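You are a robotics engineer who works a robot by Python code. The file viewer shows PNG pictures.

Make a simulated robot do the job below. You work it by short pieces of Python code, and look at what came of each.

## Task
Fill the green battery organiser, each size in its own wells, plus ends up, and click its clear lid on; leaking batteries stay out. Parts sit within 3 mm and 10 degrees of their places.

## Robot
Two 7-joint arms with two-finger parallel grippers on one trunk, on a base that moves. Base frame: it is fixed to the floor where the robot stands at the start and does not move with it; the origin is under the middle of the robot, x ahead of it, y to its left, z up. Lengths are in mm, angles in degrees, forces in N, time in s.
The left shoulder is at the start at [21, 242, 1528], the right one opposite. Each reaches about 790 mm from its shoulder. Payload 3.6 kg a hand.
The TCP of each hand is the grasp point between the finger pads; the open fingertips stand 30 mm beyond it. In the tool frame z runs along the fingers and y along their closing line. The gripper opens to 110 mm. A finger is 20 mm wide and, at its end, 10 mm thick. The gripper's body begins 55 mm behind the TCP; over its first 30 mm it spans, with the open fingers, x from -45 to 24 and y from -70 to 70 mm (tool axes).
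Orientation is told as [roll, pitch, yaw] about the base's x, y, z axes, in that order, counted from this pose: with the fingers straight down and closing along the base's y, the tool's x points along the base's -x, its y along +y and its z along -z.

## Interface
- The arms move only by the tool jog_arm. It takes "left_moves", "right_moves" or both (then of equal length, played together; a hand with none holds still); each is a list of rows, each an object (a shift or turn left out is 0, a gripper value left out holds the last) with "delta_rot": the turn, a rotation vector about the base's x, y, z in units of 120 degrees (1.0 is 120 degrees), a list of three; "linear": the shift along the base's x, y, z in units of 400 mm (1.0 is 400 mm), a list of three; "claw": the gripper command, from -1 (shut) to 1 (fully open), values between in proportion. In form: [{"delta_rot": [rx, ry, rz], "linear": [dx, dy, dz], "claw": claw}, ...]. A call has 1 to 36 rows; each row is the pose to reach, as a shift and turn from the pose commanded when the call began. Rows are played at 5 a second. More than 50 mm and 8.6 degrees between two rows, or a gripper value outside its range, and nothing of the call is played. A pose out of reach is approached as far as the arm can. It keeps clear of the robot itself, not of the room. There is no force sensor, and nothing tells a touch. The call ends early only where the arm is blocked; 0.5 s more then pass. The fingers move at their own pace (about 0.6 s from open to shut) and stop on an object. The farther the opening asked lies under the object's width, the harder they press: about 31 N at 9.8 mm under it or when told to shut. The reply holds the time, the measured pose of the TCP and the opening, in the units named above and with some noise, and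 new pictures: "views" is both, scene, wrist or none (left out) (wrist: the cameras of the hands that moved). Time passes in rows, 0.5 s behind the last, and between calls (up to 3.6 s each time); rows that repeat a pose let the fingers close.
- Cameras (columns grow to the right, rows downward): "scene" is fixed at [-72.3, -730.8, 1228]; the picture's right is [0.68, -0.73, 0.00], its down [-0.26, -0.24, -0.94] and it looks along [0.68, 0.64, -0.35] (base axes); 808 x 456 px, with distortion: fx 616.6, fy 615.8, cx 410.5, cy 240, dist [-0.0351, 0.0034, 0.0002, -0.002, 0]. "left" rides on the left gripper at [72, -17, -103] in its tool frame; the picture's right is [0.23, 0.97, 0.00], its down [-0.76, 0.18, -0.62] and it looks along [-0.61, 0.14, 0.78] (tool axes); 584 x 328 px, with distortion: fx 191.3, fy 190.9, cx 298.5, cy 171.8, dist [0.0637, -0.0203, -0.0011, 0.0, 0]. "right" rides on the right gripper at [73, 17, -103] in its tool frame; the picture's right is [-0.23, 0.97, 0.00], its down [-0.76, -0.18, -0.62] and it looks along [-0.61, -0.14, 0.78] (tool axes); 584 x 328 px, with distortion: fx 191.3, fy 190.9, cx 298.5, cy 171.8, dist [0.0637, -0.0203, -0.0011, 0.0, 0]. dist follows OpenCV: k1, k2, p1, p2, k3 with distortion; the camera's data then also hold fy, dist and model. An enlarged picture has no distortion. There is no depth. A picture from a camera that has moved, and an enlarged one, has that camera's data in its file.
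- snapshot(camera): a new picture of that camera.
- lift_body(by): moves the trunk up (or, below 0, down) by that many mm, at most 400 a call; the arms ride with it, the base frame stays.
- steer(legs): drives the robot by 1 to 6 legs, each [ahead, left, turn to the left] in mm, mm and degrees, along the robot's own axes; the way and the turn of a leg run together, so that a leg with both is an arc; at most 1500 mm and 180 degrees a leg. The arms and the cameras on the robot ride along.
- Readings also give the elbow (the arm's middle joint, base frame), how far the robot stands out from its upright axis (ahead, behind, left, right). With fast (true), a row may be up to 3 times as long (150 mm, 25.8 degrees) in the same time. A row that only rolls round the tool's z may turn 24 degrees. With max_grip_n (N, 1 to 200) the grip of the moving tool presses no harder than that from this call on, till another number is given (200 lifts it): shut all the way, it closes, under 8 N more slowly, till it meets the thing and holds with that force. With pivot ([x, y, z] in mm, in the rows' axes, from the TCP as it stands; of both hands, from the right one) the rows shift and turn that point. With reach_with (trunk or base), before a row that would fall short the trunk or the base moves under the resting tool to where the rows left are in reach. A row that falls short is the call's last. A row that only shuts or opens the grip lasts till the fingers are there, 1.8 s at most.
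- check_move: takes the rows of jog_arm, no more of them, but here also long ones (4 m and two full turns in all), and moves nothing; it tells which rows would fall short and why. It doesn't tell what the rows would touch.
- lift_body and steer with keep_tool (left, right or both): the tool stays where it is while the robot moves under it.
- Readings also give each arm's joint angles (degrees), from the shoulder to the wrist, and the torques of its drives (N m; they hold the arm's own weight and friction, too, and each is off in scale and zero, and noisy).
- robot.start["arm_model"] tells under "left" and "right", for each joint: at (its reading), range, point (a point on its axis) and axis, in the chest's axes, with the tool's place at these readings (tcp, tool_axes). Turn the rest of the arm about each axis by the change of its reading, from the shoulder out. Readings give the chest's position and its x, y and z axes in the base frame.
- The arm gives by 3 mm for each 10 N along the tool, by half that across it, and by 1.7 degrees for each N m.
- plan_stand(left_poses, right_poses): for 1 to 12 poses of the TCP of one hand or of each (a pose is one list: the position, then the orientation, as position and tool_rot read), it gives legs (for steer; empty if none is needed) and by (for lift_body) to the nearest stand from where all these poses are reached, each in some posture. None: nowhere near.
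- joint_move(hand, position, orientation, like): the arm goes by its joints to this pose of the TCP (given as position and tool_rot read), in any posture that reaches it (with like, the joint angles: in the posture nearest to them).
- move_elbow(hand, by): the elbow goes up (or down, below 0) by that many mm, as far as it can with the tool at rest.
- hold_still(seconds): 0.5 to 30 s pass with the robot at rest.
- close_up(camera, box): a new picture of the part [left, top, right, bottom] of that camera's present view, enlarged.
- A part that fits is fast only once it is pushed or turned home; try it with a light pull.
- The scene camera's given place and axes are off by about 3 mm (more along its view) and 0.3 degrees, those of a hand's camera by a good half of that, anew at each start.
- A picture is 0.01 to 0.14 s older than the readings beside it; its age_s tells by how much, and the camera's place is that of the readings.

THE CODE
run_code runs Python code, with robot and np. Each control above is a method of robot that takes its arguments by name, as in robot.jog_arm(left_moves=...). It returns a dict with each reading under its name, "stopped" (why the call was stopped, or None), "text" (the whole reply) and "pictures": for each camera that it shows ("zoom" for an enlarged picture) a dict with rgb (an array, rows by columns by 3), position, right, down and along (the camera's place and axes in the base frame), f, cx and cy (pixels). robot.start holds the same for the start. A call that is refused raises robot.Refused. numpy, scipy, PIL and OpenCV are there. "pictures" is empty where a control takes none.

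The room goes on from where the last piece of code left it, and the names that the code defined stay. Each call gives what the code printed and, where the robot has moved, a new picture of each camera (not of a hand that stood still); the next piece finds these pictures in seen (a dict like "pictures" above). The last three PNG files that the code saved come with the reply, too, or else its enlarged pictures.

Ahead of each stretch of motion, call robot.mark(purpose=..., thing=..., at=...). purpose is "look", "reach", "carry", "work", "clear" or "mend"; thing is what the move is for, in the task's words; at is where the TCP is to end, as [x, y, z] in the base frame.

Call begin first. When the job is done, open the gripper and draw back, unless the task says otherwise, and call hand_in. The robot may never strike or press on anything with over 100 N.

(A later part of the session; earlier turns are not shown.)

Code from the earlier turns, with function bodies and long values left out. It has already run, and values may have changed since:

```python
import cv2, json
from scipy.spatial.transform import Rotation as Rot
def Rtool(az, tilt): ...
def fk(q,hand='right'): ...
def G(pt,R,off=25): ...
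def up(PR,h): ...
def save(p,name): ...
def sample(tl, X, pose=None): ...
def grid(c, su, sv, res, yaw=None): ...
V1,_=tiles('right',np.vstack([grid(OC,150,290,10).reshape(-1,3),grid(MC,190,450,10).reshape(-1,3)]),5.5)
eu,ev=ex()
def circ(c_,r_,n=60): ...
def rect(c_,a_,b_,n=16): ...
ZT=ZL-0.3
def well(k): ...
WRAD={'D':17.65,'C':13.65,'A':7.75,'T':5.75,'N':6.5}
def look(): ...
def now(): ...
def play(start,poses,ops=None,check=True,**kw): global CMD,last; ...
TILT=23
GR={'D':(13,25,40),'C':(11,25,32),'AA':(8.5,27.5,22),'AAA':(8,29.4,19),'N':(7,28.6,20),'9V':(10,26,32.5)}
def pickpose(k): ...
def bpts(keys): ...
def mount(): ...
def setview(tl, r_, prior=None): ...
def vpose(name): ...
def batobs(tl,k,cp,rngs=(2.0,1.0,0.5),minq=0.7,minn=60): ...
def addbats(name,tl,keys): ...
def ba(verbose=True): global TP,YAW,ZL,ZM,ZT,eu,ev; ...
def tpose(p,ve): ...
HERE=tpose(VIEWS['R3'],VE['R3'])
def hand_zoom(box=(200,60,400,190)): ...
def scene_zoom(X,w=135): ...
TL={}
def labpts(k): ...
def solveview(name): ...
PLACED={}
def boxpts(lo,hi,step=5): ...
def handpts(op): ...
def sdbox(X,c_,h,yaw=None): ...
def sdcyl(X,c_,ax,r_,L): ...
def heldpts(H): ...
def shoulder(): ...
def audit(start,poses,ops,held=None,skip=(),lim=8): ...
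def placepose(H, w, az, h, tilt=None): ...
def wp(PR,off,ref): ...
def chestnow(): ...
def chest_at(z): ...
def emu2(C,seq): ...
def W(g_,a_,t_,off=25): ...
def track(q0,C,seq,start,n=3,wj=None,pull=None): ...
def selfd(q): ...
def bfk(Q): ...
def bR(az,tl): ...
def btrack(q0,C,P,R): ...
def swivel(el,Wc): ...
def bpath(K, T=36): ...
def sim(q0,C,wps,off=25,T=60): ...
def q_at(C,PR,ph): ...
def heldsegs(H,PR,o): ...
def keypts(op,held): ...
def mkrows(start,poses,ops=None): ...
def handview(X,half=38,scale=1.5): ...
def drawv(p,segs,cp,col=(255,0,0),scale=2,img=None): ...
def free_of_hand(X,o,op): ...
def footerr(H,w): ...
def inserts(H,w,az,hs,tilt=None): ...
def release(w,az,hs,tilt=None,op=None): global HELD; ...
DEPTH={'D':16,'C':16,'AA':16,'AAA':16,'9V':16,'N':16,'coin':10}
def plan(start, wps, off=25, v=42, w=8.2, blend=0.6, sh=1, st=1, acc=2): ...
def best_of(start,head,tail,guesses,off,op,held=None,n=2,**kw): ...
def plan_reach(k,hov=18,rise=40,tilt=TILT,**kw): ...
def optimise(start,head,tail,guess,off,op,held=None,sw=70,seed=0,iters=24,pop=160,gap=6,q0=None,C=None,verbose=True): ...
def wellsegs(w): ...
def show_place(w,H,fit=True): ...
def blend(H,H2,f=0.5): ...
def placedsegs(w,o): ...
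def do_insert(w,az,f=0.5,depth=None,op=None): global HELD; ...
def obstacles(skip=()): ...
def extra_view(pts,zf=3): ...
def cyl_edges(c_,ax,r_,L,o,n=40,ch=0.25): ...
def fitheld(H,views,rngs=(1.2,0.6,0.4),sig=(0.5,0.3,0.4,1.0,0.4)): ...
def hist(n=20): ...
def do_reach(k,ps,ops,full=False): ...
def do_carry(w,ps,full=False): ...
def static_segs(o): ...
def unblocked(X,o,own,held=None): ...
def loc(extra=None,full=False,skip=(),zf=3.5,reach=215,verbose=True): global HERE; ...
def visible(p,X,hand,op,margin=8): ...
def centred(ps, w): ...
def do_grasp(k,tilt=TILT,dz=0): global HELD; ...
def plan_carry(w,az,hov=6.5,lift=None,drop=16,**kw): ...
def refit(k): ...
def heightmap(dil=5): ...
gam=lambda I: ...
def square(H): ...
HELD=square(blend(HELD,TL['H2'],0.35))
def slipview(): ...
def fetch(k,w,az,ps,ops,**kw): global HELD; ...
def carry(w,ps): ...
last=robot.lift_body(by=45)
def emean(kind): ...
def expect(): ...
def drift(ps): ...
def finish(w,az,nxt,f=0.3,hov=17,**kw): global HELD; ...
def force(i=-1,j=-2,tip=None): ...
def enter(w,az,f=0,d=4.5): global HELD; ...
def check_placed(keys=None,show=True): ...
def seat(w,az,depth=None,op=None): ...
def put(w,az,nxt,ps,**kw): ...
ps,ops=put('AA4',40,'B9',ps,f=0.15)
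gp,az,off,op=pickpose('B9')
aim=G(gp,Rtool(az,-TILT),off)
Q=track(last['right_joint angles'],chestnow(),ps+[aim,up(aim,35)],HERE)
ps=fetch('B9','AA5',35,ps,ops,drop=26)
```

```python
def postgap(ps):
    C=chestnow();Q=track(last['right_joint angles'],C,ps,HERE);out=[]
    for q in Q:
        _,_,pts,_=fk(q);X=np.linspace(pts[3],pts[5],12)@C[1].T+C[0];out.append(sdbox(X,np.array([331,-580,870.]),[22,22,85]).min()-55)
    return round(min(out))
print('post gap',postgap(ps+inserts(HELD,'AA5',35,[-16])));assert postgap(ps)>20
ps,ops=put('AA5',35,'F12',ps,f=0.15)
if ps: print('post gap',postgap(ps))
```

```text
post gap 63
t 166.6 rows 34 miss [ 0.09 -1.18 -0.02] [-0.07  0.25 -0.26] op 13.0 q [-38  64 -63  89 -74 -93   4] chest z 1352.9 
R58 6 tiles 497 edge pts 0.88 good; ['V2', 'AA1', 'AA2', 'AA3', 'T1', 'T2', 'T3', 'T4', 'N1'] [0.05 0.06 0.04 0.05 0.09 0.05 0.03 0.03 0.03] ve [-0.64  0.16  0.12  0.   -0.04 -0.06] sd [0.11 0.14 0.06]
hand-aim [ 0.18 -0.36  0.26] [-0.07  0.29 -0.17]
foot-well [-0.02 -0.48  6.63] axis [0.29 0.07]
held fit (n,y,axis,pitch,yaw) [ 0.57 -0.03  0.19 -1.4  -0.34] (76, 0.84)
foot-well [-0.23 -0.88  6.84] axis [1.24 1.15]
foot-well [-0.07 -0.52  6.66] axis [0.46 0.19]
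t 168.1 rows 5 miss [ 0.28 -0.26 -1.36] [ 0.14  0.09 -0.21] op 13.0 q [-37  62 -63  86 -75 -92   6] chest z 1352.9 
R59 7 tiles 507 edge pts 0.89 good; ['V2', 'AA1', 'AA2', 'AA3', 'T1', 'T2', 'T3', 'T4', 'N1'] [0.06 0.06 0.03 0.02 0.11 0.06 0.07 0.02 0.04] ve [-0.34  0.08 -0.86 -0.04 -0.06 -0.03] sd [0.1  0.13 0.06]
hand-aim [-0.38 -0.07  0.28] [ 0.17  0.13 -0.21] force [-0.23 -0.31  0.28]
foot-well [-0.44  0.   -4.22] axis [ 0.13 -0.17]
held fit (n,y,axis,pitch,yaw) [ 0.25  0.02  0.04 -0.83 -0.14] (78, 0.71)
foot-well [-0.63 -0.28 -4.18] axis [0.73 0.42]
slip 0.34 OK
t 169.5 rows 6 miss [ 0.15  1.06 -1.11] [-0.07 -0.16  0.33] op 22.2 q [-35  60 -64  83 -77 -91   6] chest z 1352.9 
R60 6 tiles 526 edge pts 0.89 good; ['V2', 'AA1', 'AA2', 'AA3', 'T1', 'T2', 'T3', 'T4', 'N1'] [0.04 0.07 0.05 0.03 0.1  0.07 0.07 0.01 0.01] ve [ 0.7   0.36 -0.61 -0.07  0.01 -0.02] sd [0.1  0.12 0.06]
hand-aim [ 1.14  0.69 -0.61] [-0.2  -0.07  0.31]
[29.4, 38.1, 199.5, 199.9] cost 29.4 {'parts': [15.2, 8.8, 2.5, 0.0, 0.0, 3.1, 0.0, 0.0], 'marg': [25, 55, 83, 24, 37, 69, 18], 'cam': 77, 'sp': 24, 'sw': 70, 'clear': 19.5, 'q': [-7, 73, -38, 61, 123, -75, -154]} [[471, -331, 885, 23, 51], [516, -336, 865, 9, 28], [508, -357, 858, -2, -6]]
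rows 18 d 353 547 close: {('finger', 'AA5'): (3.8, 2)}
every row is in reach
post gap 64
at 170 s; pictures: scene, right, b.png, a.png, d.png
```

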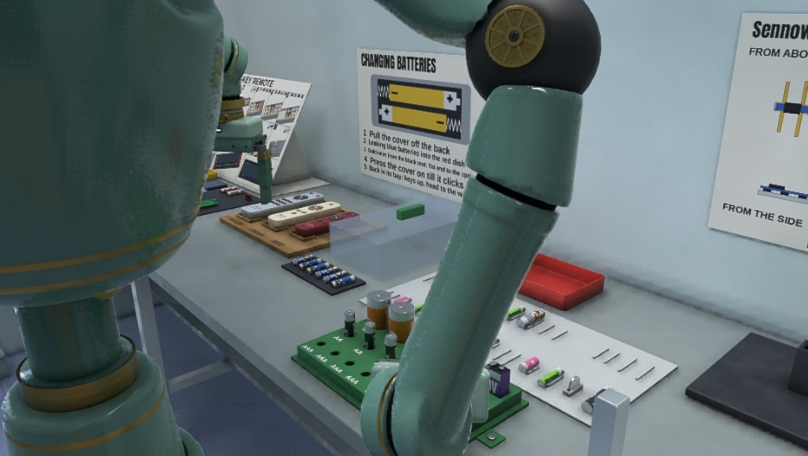

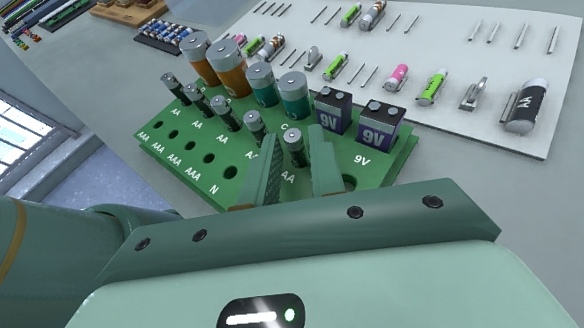

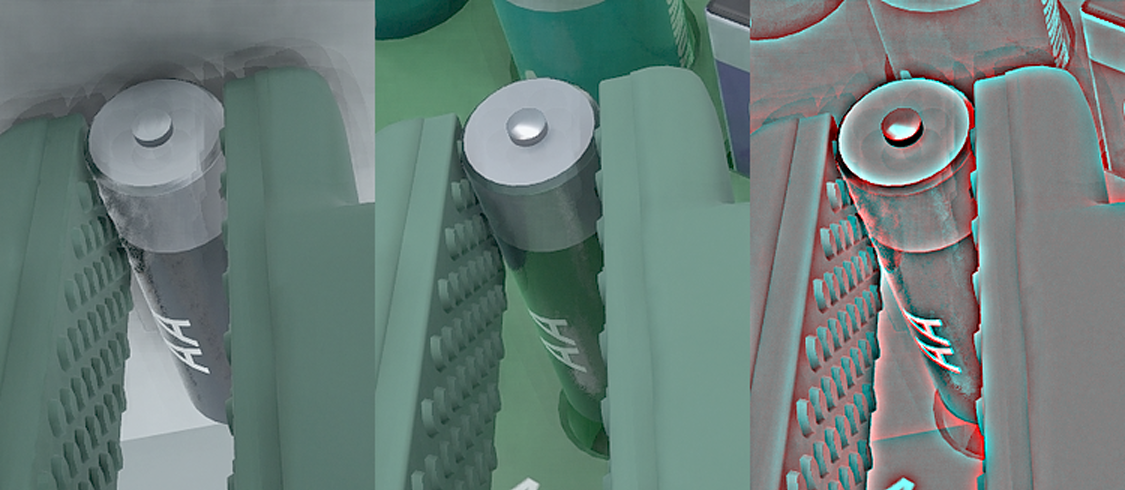

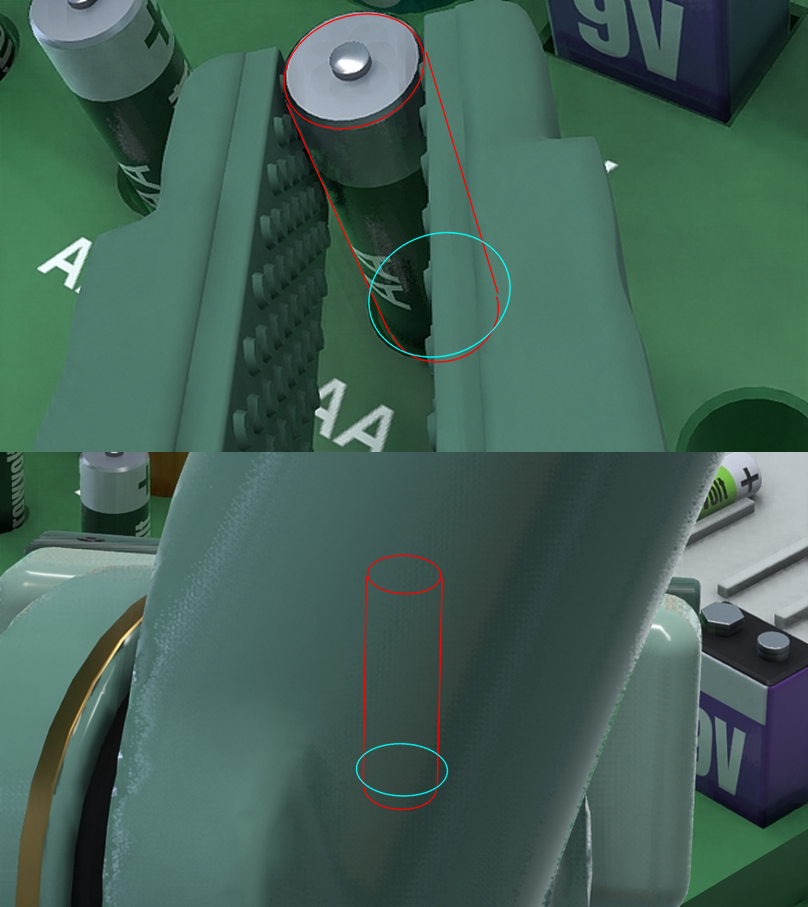

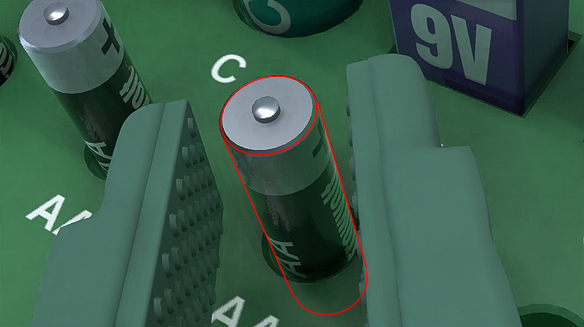

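```python
def retime(ps,lim=17):
    Q=np.vstack([last['right_joint angles'],track(last['right_joint angles'],chestnow(),ps,HERE)]);c_=np.maximum(1,np.abs(np.diff(Q,axis=0)).max(1)/lim)
    N=int(np.ceil(c_.sum()-0.3))
    if N<=len(ps) or N>36: return ps
    seq=[HERE]+list(ps);u=np.interp(np.arange(1,N+1)/N*c_.sum(),np.r_[0,np.cumsum(c_)],np.arange(len(seq)));out=[]
    for x in u:
        i=min(int(x),len(ps)-1);f=x-i;(P0,R0_),(P1,R1_)=seq[i],seq[i+1]
        out.append((P0+(P1-P0)*f,Rot.from_rotvec(Rot.from_matrix(R1_@R0_.T).as_rotvec()*f).as_matrix()@R0_))
    return out
_plan0=plan
def plan(start,wps,off=25,**kw):
    ps=_plan0(start,wps,off,**kw);return retime(ps) if start is HERE else ps
ps=retime(ps);ops=[ops[-1]]*len(ps);print(len(ps))
ps=fetch('F12','AA6',28,ps,ops,drop=24)
print('post gap',postgap(ps+inserts(HELD,'AA6',28,[-16])))
```

```text
19
t 173.8 rows 19 miss [-1.62  0.39  0.35] [ 0.18  0.1  -0.19] op 22.2 q [  -8   74  -37   62  123  -75 -154] chest z 1352.9 
R61 3 tiles 277 edge pts 0.91 good; [] [] ve [ 0.21 -0.43 -0.74 -0.03  0.01 -0.03] sd [0.15 0.19 0.19]
hand-aim [-1.31  0.34  0.59] [ 0.22  0.06 -0.11]
refit F12 [-0.29  0.13] (120, 0.89)
t 175.3 rows 6 miss [ 0.48 -0.94 -0.31] [-0.09 -0.3  -0.22] op 13.0 q [  -5   70  -38   56  120  -76 -155] chest z 1352.9 
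R62 3 tiles 234 edge pts 0.89 good; [] [] ve [-0.57 -0.15  0.   -0.03  0.02 -0.05] sd [0.15 0.19 0.2 ]
hand-aim [ 0.29  0.09 -0.47] [-0.11 -0.26 -0.18]
in hand [-14.87   0.17  34.16] [ 0.92 -0.   -0.39]
held fit (n,y,axis,pitch,yaw) [-0.01  0.13  0.    0.   -0.08] (78, 0.92)
[29.6, 29.6, 30.7, 31.0] cost 29.6 {'parts': [14.7, 9.9, 2.2, 0.0, 0.0, 2.7, 0.1, 0.0], 'marg': [27, 53, 77, 20, 39, 58, 17], 'cam': 68, 'sp': 24, 'sw': 80, 'clear': 14.5, 'q': [-36, 64, -70, 85, -63, -103, 13]} [[526, -351, 866, -3, -4], [529, -332, 888, 6, 32], [438, -366, 921, 21, 57]]
rows 18 d 337 556 close: {('finger', 'table'): (4.9, 1), ('held', 'table'): (3.5, 1), ('held', 'org'): (6.5, 18)}
insertion: rows 3 d 483 501 close: {}
every row is in reach
post gap 59
at 175 s; pictures: scene, right, c.png
```

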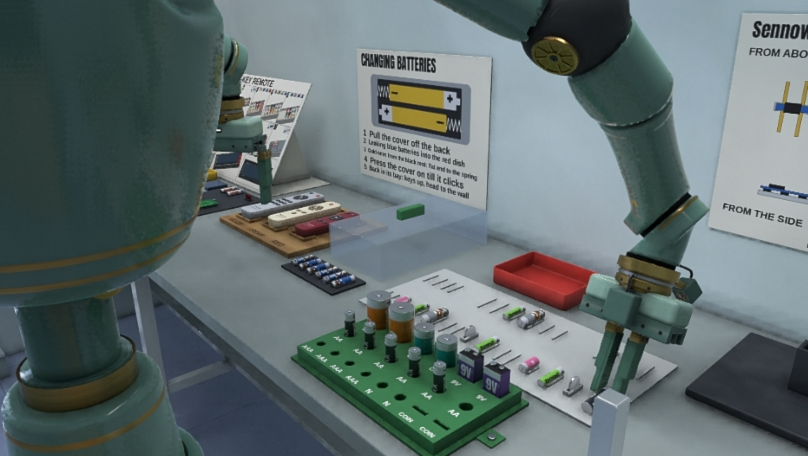

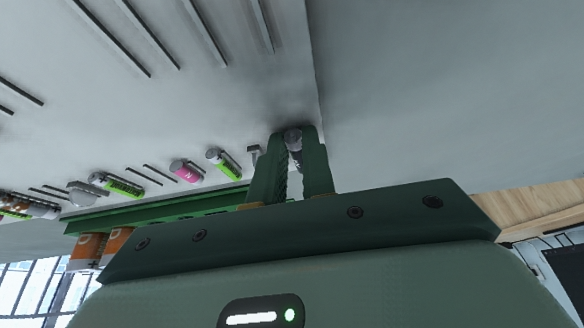

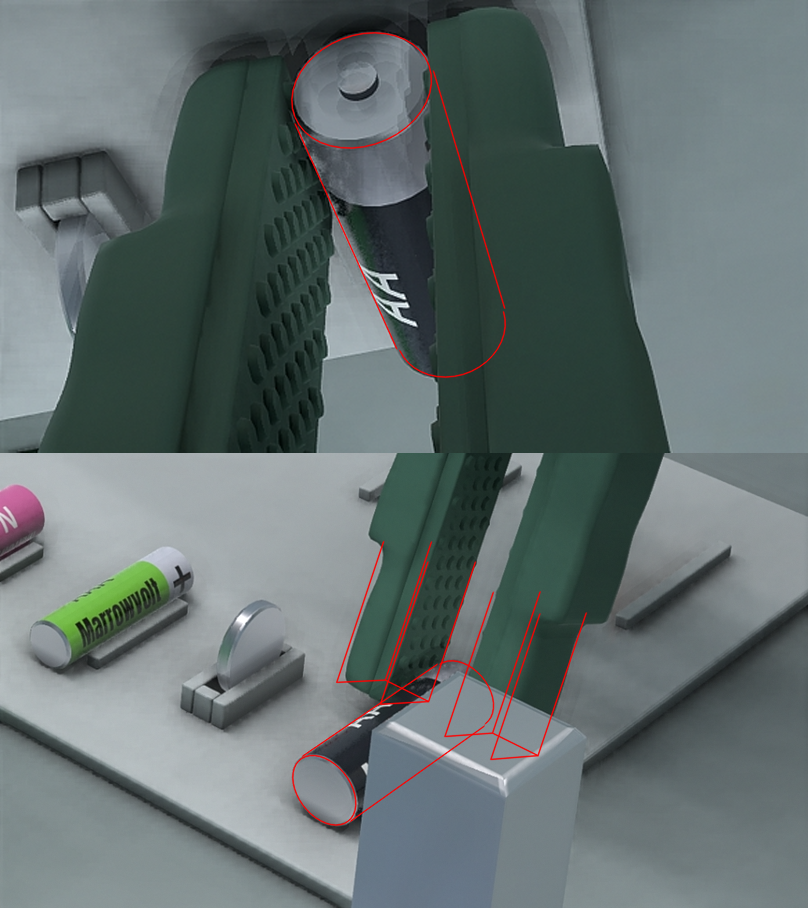

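```python
ps,ops=put('AA6',28,'F7',ps,f=0.15,hov=15)
if ps: print('post gap',postgap(ps))
```

```text
t 179.3 rows 18 miss [ 1.03  0.98 -1.47] [-0.22  0.03 -0.05] op 13.0 q [ -36   64  -69   85  -64 -102   12] chest z 1352.9 
R63 5 tiles 406 edge pts 0.91 good; ['AA2', 'AA3', 'AA4', 'T2', 'T3', 'T4', 'N1', 'N2'] [0.06 0.03 0.03 0.09 0.08 0.06 0.02 0.07] ve [ 0.72 -0.28 -0.57  0.04 -0.1  -0.06] sd [0.14 0.17 0.08]
hand-aim [ 1.2   1.29 -0.49] [-0.12  0.03  0.02]
foot-well [1.16 1.19 5.97] axis [0.03 0.12]
held fit (n,y,axis,pitch,yaw) [ 0.18  0.23  0.1  -0.51 -0.2 ] (62, 0.94)
foot-well [1.18 0.79 6.07] axis [0.39 0.54]
foot-well [1.14 1.18 5.99] axis [0.1  0.16]
t 180.7 rows 5 miss [-0.93 -1.9   0.25] [-0.14  0.11  0.09] op 13.0 q [ -36   62  -69   82  -65 -102   14] chest z 1352.9 
R64 5 tiles 417 edge pts 0.94 good; ['AA2', 'AA3', 'AA4', 'T2', 'T3', 'T4', 'N1', 'N2'] [0.01 0.02 0.02 0.03 0.05 0.02 0.03 0.05] ve [ 0.02  0.39 -0.11 -0.03  0.05  0.03] sd [0.13 0.16 0.08]
hand-aim [-0.64 -0.73  0.21] [-0.18  0.13  0.06] force [-0.21  0.73  0.75]
foot-well [-0.77 -0.87 -4.38] axis [0.13 0.18]
held fit (n,y,axis,pitch,yaw) [ 0.08  0.17  0.06  0.49 -0.21] (65, 0.92)
foot-well [-0.26 -0.95 -4.32] axis [-0.4   0.13]
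slip 0.52 OK
t 182.3 rows 6 miss [-1.02  0.32 -1.69] [ 0.3  -0.19 -0.41] op 21.9 q [ -35   60  -69   79  -65 -101   15] chest z 1352.9 
R65 4 tiles 420 edge pts 0.93 good; ['V1', 'AA2', 'AA3', 'AA4', 'T2', 'T3', 'T4', 'N1', 'N2'] [0.03 0.04 0.02 0.02 0.05 0.07 0.03 0.02 0.05] ve [ 0.63  0.01  0.31 -0.01  0.01 -0.04] sd [0.11 0.14 0.07]
hand-aim [-0.32 -0.32 -0.73] [ 0.24 -0.19 -0.44]
[24.6, 24.6, 24.7, 24.8] cost 24.6 {'parts': [14.3, 7.1, 2.2, 0.0, 0.0, 1.1, 0.0, 0.0], 'marg': [26, 61, 78, 22, 52, 59, 51], 'cam': 68, 'sp': 19, 'sw': 73, 'clear': 21.0, 'q': [13, 68, -51, 80, 110, -80, -121]} [[480, -337, 888, 13, 51], [532, -314, 873, 2, 37], [545, -309, 865, -3, 25]]
rows 17 d 346 502 close: {('finger', 'AA6'): (3.4, 1)}
every row is in reach
post gap 62
at 182 s; pictures: scene, right, b.png, a.png, d.png
```

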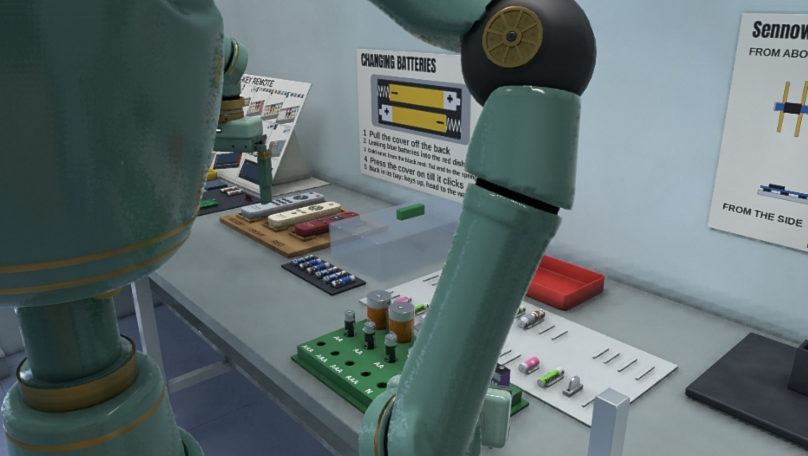

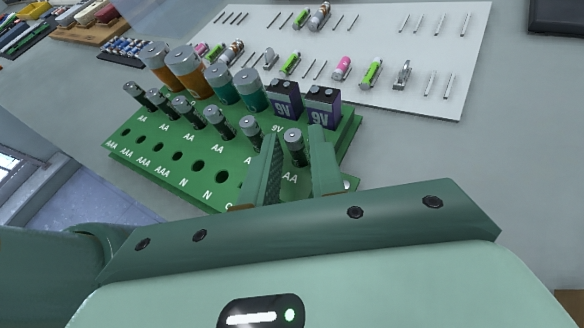

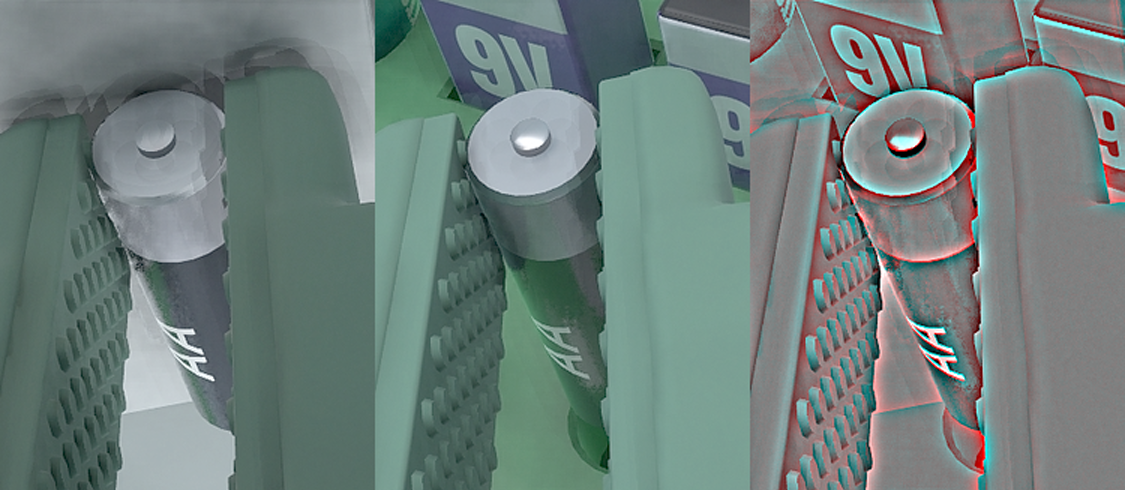

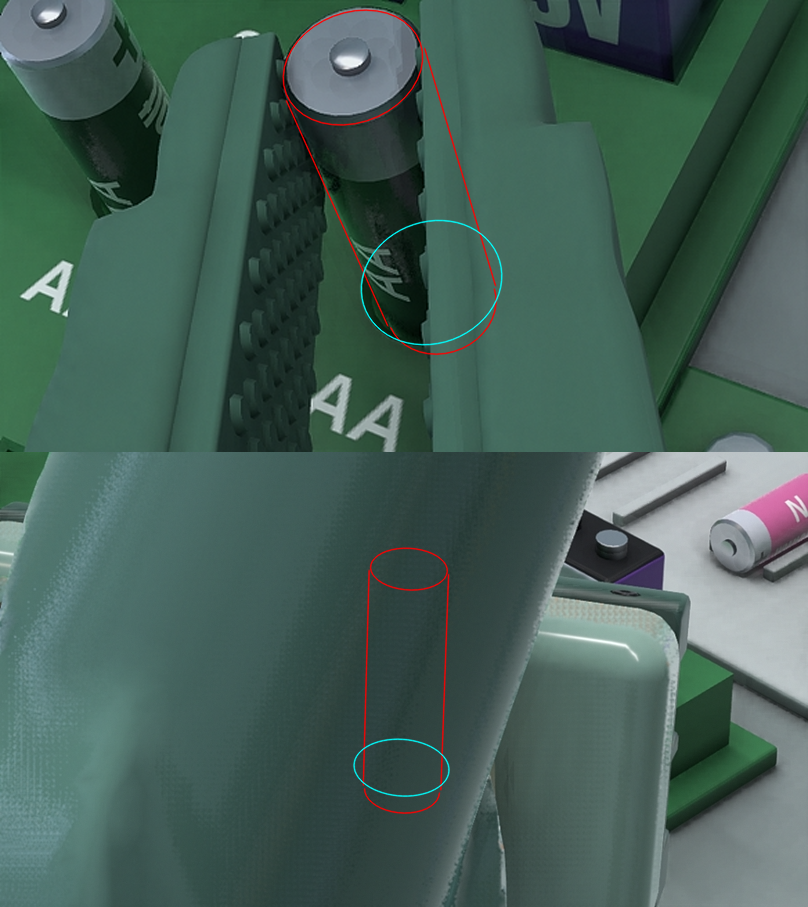

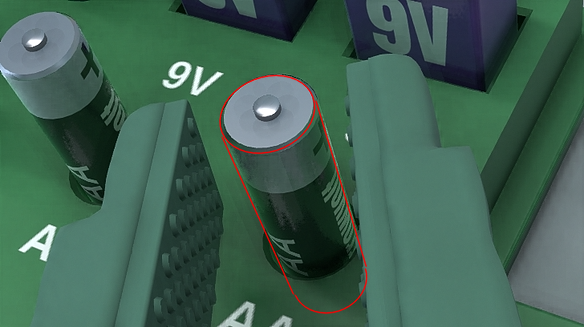

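```python
ps=fetch('F7','T1',40,ps,ops,drop=24)
print('post gap',postgap(ps+inserts(HELD,'T1',40,[-16])))
```

```text
t 186.3 rows 17 miss [0.04 1.   0.34] [ 0.2  -0.15 -0.02] op 18.2 q [  12   68  -50   80  110  -80 -121] chest z 1352.9 
R66 7 tiles 479 edge pts 0.84 good; [] [] ve [-0.41 -0.24 -0.24 -0.03  0.14  0.02] sd [0.11 0.14 0.08]
hand-aim [-1.03  0.08 -0.68] [ 0.16 -0.02  0.04]
refit F7 [-0.34 -0.12] (113, 0.92)
t 187.9 rows 6 miss [ 0.94 -0.35  0.63] [ 0.15  0.03 -0.15] op 8.8 q [  13   65  -50   77  109  -80 -122] chest z 1352.9 
R67 7 tiles 440 edge pts 0.86 good; [] [] ve [-0.73 -0.35 -0.39  0.    0.16 -0.01] sd [0.11 0.14 0.09]
hand-aim [1.17 0.24 0.13] [0.15 0.03 0.02]
in hand [-13.07   0.42  35.92] [ 0.92  0.   -0.39]
held fit (n,y,axis,pitch,yaw) [ 0.13 -0.01  0.11  0.02 -0.13] (65, 0.83)
[24.7, 24.8, 24.8, 24.8] cost 24.7 {'parts': [14.2, 8.7, 1.7, 0.0, 0.0, 0.1, 0.1, 0.0], 'marg': [41, 62, 73, 9, 53, 83, 49], 'cam': 90, 'sp': 15, 'sw': 80, 'clear': 16.8, 'q': [-22, 53, -73, 104, -70, -80, -30]} [[520, -271, 879, 1, -4], [510, -228, 914, 21, 36], [419, -184, 924, 32, 55]]
rows 17 d 288 506 close: {('finger', 'table'): (4.9, 1), ('held', 'table'): (3.2, 1), ('held', 'org'): (6.5, 17)}
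insertion: rows 3 d 414 436 close: {}
every row is in reach
post gap 147
at 188 s; pictures: scene, right, c.png
```

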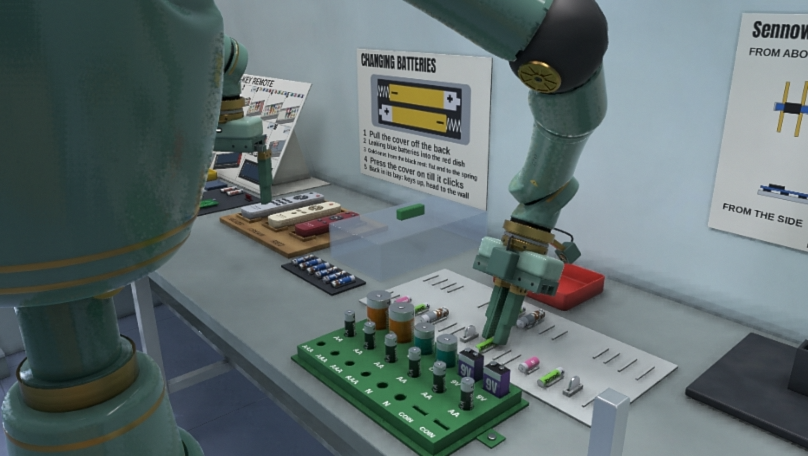

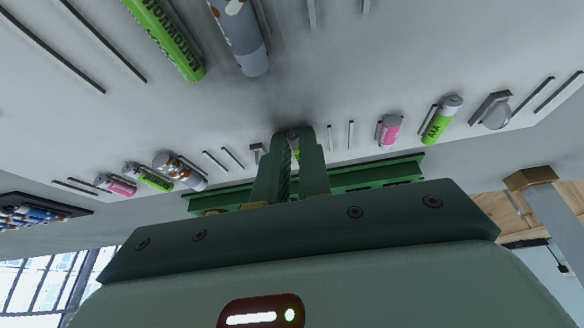

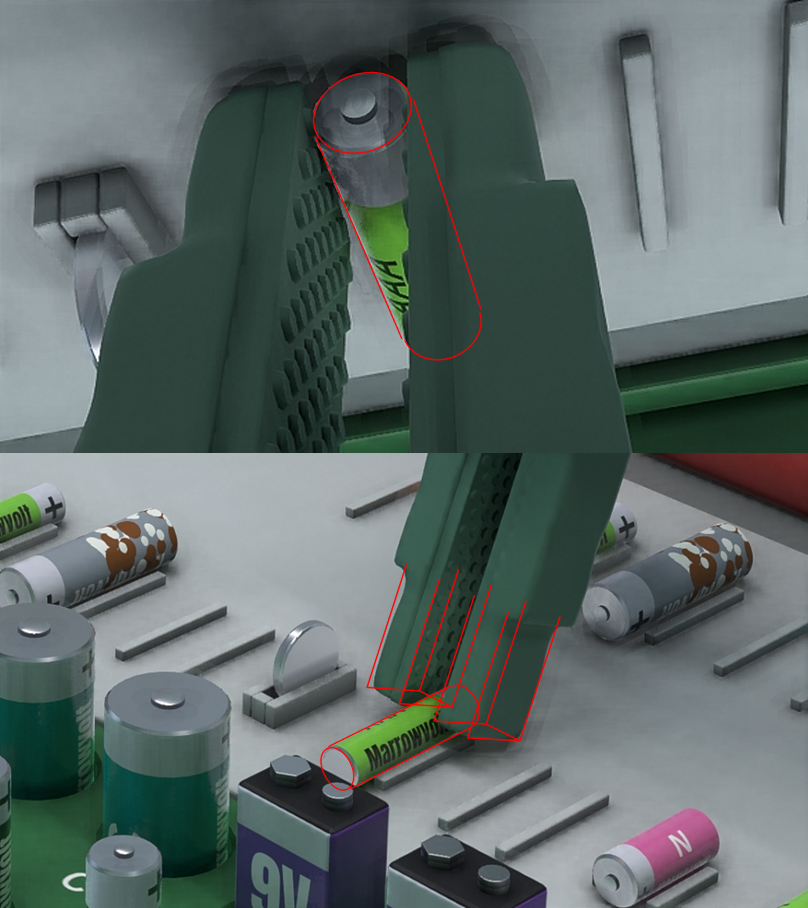

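```python
carry('T1',ps)
```

```text
t 191.6 rows 17 miss [-0.99  0.51 -1.49] [ 0.02 -0.09 -0.03] op 8.7 q [-23  53 -72 104 -71 -79 -31] chest z 1352.9 
R68 4 tiles 132 edge pts 0.89 good; ['D1', 'AA2'] [0.11 0.07] ve [ 0.22 -0.18 -1.01  0.08 -0.02 -0.09] sd [0.18 0.17 0.27]
hand-aim [ 0.03  0.96 -0.17] [ 0.05 -0.18  0.01]
foot-well [0.17 1.   6.41] axis [-0.18 -0.05]
held fit (n,y,axis,pitch,yaw) [ 0.05  0.08 -0.04 -0.15  0.05] (61, 0.89)
foot-well [0.17 0.93 6.37] axis [-0.03  0.01]
at 192 s; pictures: scene, right, a.png, b.png
```

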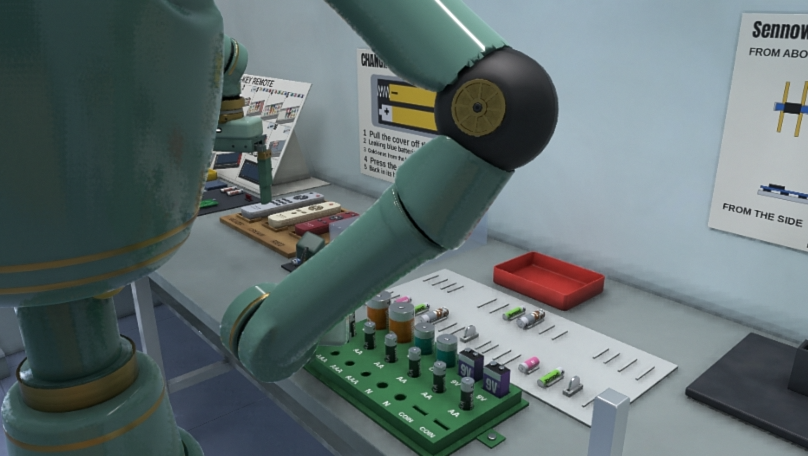

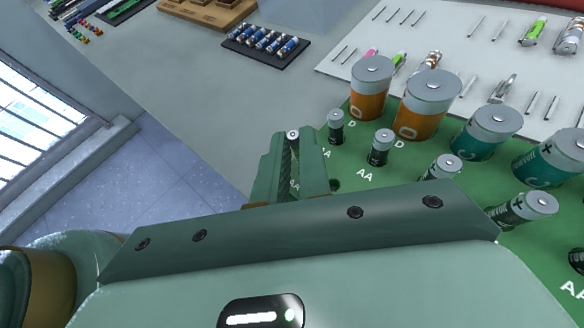

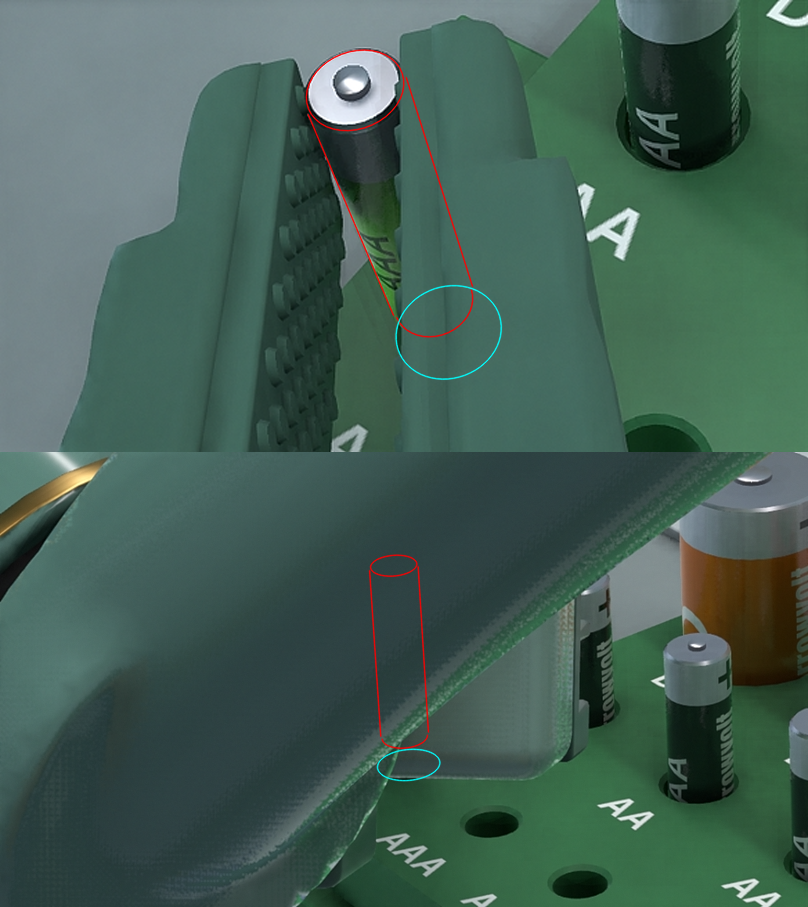

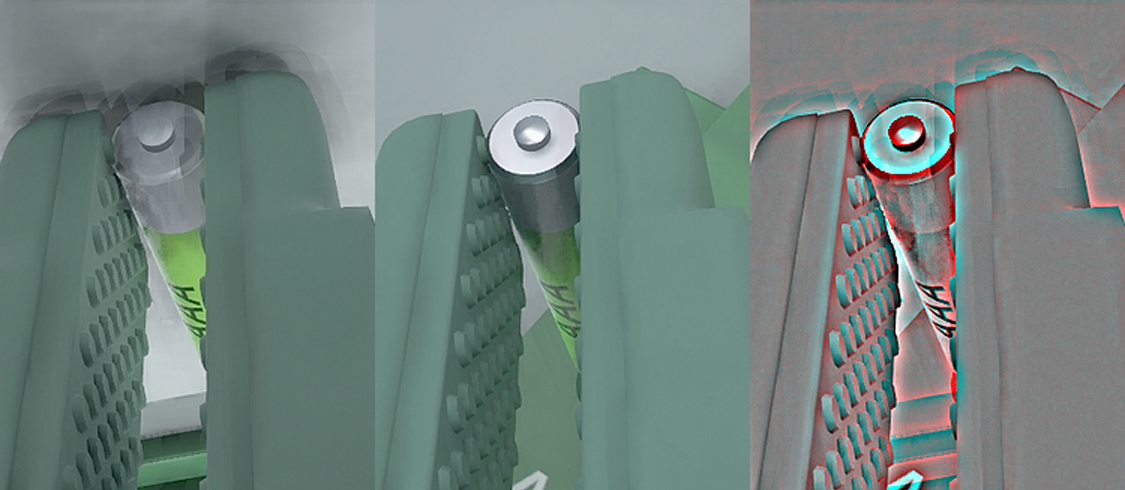

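```python
def look_well(w,depths=(10,16),half=17,tl=None,cp=None):
    cp=cp or TL['pose'];h=handview(well(w),half);h=dict(h);I=h['rgb'].astype(float);h['rgb']=np.clip(255*(I/90.)**0.8,0,255).astype(np.uint8)
    segs=[circ(well(w)-[0,0,d],WRAD[w[0]]) for d in depths] if w[0]!='K' else [s for d in depths for s in rect(well(w)-[0,0,d],eu*2.1,ev*10.5)]
    return np.hstack([h['rgb'],drawv(h,segs,cp,scale=1)])
gg=grid(well('T2'),30,100,0.1);im,_=sample(V1,gg,vpose('R1'));im=np.clip(255*(im/90.)**0.8,0,255).astype(np.uint8)
o=vpose('R1')['position']
for w in ('T1','T2','T3'):
    for d in (10,16):
        X=circ(well(w)-[0,0,d],5.75);X=o+(X-o)*((ZT-o[2])/(X[:,2]-o[2]))[:,None];px=np.c_[499.5-(X-well('T2'))@ev/0.1,149.5-(X-well('T2'))@eu/0.1]
        if w!='T2': cv2.polylines(im,[px.round().astype(np.int32)],False,(255,0,0) if d==16 else (0,0,255),1)
save(im,'b.png');save(look_well('T2'),'a.png')
```

```text
at 192 s; pictures: b.png, a.png
```

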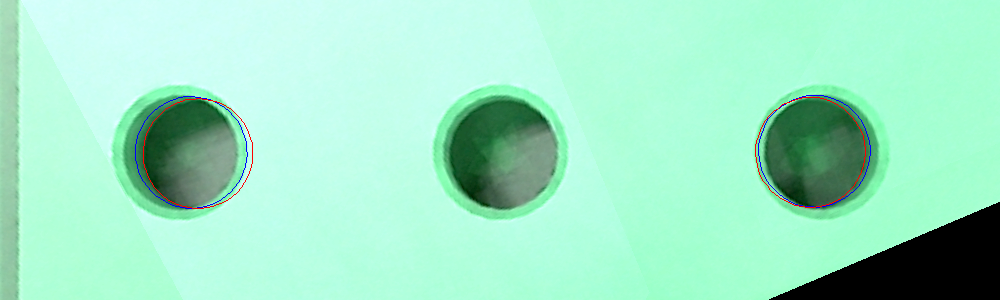

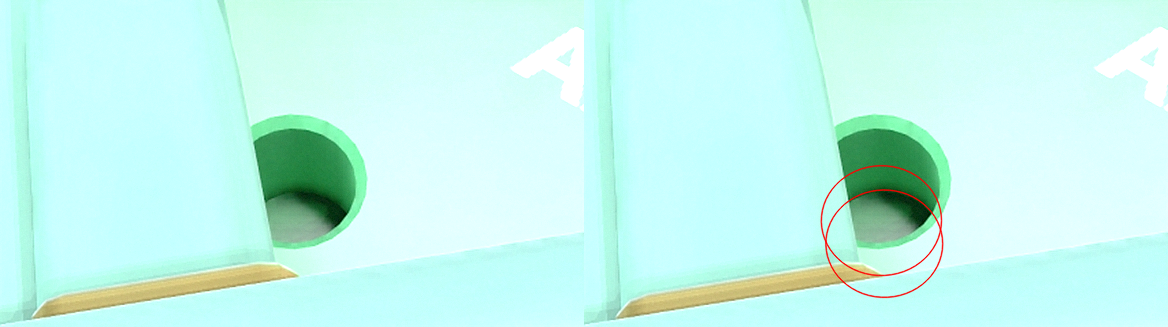

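```python
ps,ops=finish('T1',40,'F3',f=0.15,hov=15)
```

```text
foot-well [0.17 1.   6.4 ] axis [-0.17 -0.04]
t 193.0 rows 5 miss [-0.48 -0.34 -0.45] [-0.05  0.02 -0.02] op 8.7 q [-22  52 -72 102 -71 -79 -30] chest z 1352.9 
R69 4 tiles 103 edge pts 0.77 good; ['D1', 'AA2'] [0.08 0.08] ve [ 0.57 -0.22 -0.24  0.04 -0.06 -0.12] sd [0.19 0.16 0.28]
hand-aim [ 0.45 -0.12  0.17] [-0.02 -0.04  0.01] force [-0.9  -0.09  0.54]
foot-well [ 0.48 -0.13 -4.32] axis [-0.04  0.02]
held fit (n,y,axis,pitch,yaw) [-0.01 -0.07 -0.    0.18 -0.08] (57, 0.93)
foot-well [ 0.54 -0.05 -4.32] axis [-0.23 -0.03]
slip 0.1 OK
t 194.5 rows 6 miss [-0.47 -1.96 -0.92] [-0.06 -0.11 -0.01] op 18.3 q [-22  51 -72  99 -72 -78 -28] chest z 1352.9 
R70 4 tiles 68 edge pts 0.75 good; ['D1', 'AA2'] [0.1  0.04] ve [-0.25  0.29  0.15  0.   -0.03 -0.05] sd [0.18 0.15 0.28]
hand-aim [-0.41 -1.15 -0.06] [-0.06 -0.07 -0.04]
[24.0, 24.0, 24.1, 24.1] cost 24.0 {'parts': [14.4, 7.5, 1.9, 0.0, 0.0, 0.2, 0.1, 0.0], 'marg': [41, 73, 74, 10, 58, 66, 72], 'cam': 90, 'sp': 16, 'sw': 64, 'clear': 17.0, 'q': [23, 51, -49, 80, 103, -95, -100]} [[446, -176, 894, 30, 51], [493, -191, 886, 9, 17]]
rows 17 d 291 497 close: {('finger', 'T1'): (3.3, 1)}
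every row is in reach
at 195 s; pictures: scene, right, a.png, d.png
```

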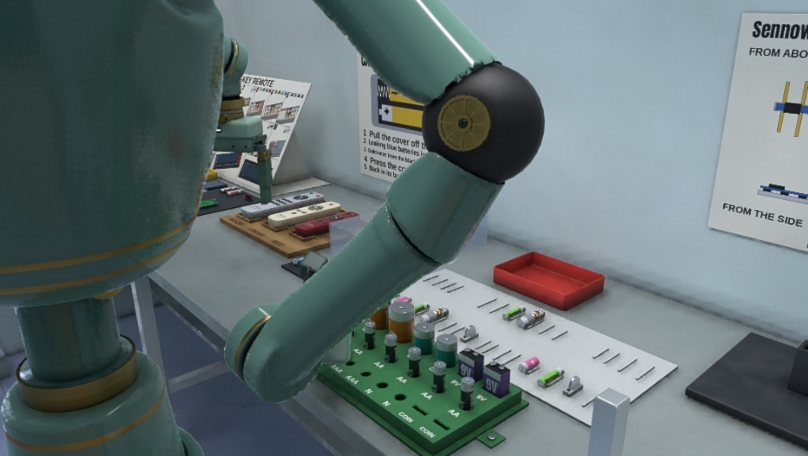

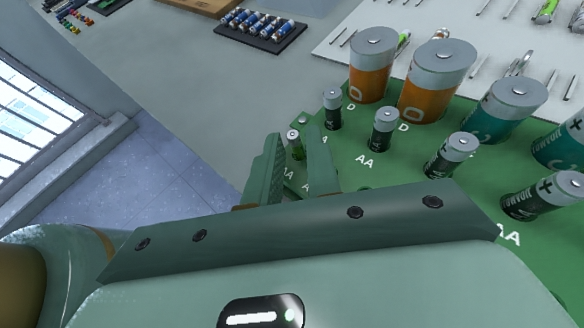

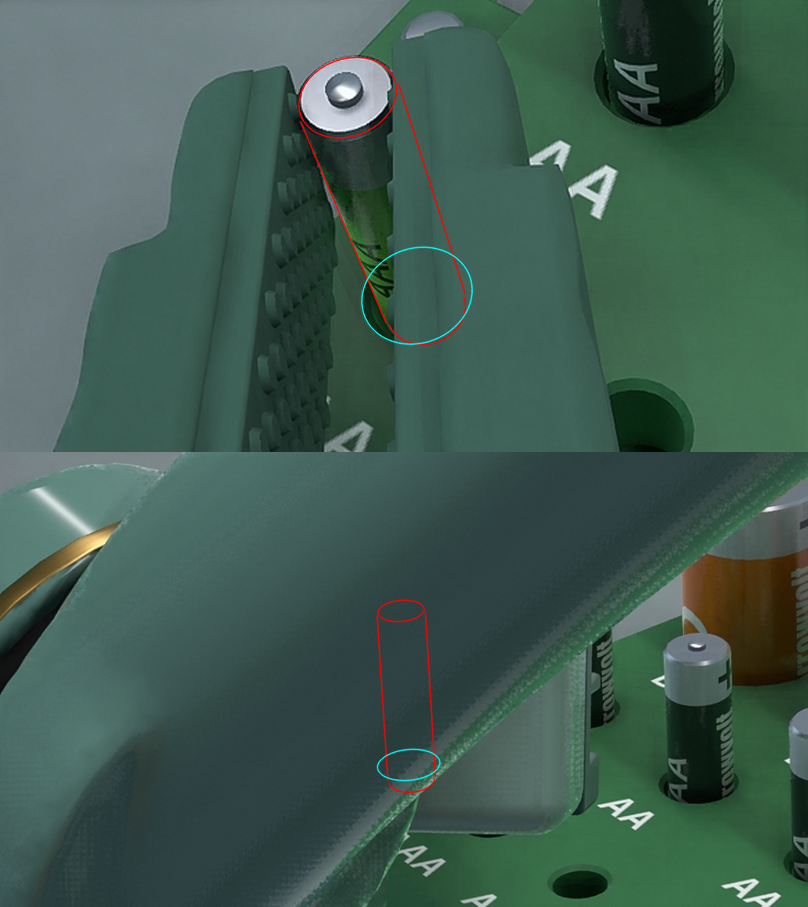

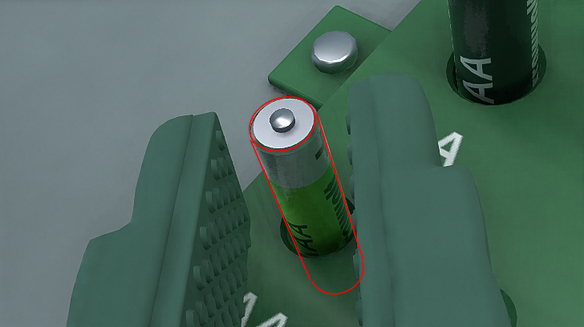

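```python
import inspect
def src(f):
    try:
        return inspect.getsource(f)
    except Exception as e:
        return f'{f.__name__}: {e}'
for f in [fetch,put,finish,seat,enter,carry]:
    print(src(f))
print(HERE, len(ps), ops)
```

```text
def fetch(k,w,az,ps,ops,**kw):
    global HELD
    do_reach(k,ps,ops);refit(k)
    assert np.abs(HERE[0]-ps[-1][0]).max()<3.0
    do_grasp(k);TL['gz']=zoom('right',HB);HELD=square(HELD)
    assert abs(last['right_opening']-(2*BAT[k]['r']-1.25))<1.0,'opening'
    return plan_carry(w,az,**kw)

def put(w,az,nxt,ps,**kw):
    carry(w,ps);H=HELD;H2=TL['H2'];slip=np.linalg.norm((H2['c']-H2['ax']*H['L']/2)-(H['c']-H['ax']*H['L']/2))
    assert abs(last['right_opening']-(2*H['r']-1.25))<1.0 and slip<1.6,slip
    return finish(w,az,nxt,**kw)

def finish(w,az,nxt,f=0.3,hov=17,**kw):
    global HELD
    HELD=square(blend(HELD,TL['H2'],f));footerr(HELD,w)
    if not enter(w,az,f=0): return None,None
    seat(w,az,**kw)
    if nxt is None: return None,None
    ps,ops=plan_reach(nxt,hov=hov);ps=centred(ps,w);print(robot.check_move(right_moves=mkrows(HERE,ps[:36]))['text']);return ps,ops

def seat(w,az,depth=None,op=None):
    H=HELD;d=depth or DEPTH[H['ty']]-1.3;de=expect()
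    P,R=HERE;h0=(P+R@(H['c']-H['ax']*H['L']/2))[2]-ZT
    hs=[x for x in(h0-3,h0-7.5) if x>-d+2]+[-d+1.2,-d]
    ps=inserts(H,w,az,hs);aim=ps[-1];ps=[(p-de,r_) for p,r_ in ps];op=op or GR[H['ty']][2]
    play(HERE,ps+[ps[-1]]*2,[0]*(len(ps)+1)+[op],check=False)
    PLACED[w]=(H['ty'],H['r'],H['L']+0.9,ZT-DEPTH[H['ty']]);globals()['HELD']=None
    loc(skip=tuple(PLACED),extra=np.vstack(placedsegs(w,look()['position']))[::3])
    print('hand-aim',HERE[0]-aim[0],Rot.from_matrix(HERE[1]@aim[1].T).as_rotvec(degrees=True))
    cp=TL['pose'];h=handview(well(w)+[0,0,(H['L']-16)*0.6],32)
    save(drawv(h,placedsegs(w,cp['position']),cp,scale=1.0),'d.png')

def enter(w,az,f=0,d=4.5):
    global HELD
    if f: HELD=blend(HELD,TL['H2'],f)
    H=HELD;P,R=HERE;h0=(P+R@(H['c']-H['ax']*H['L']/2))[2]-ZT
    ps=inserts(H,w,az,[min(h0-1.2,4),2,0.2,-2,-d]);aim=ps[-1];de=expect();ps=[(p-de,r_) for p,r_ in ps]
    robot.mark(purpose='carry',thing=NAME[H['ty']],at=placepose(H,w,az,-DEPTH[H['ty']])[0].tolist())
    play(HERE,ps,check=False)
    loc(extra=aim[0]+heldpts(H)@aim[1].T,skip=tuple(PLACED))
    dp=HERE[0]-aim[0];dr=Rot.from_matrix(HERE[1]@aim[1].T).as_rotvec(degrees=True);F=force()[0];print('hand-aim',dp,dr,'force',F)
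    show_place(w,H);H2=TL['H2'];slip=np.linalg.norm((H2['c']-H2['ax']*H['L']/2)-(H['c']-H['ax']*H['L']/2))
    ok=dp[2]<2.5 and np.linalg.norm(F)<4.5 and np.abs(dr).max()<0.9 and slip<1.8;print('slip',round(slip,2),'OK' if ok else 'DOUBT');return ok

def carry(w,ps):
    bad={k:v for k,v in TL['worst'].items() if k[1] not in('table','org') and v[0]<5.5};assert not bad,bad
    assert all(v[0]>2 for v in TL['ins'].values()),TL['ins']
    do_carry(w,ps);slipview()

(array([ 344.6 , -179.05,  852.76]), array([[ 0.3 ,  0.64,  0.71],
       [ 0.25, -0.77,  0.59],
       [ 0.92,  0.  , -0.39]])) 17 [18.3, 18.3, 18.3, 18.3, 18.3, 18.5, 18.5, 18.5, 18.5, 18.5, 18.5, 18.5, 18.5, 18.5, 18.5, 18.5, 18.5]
at 195 s; pictures: none, as the robot has not moved
```

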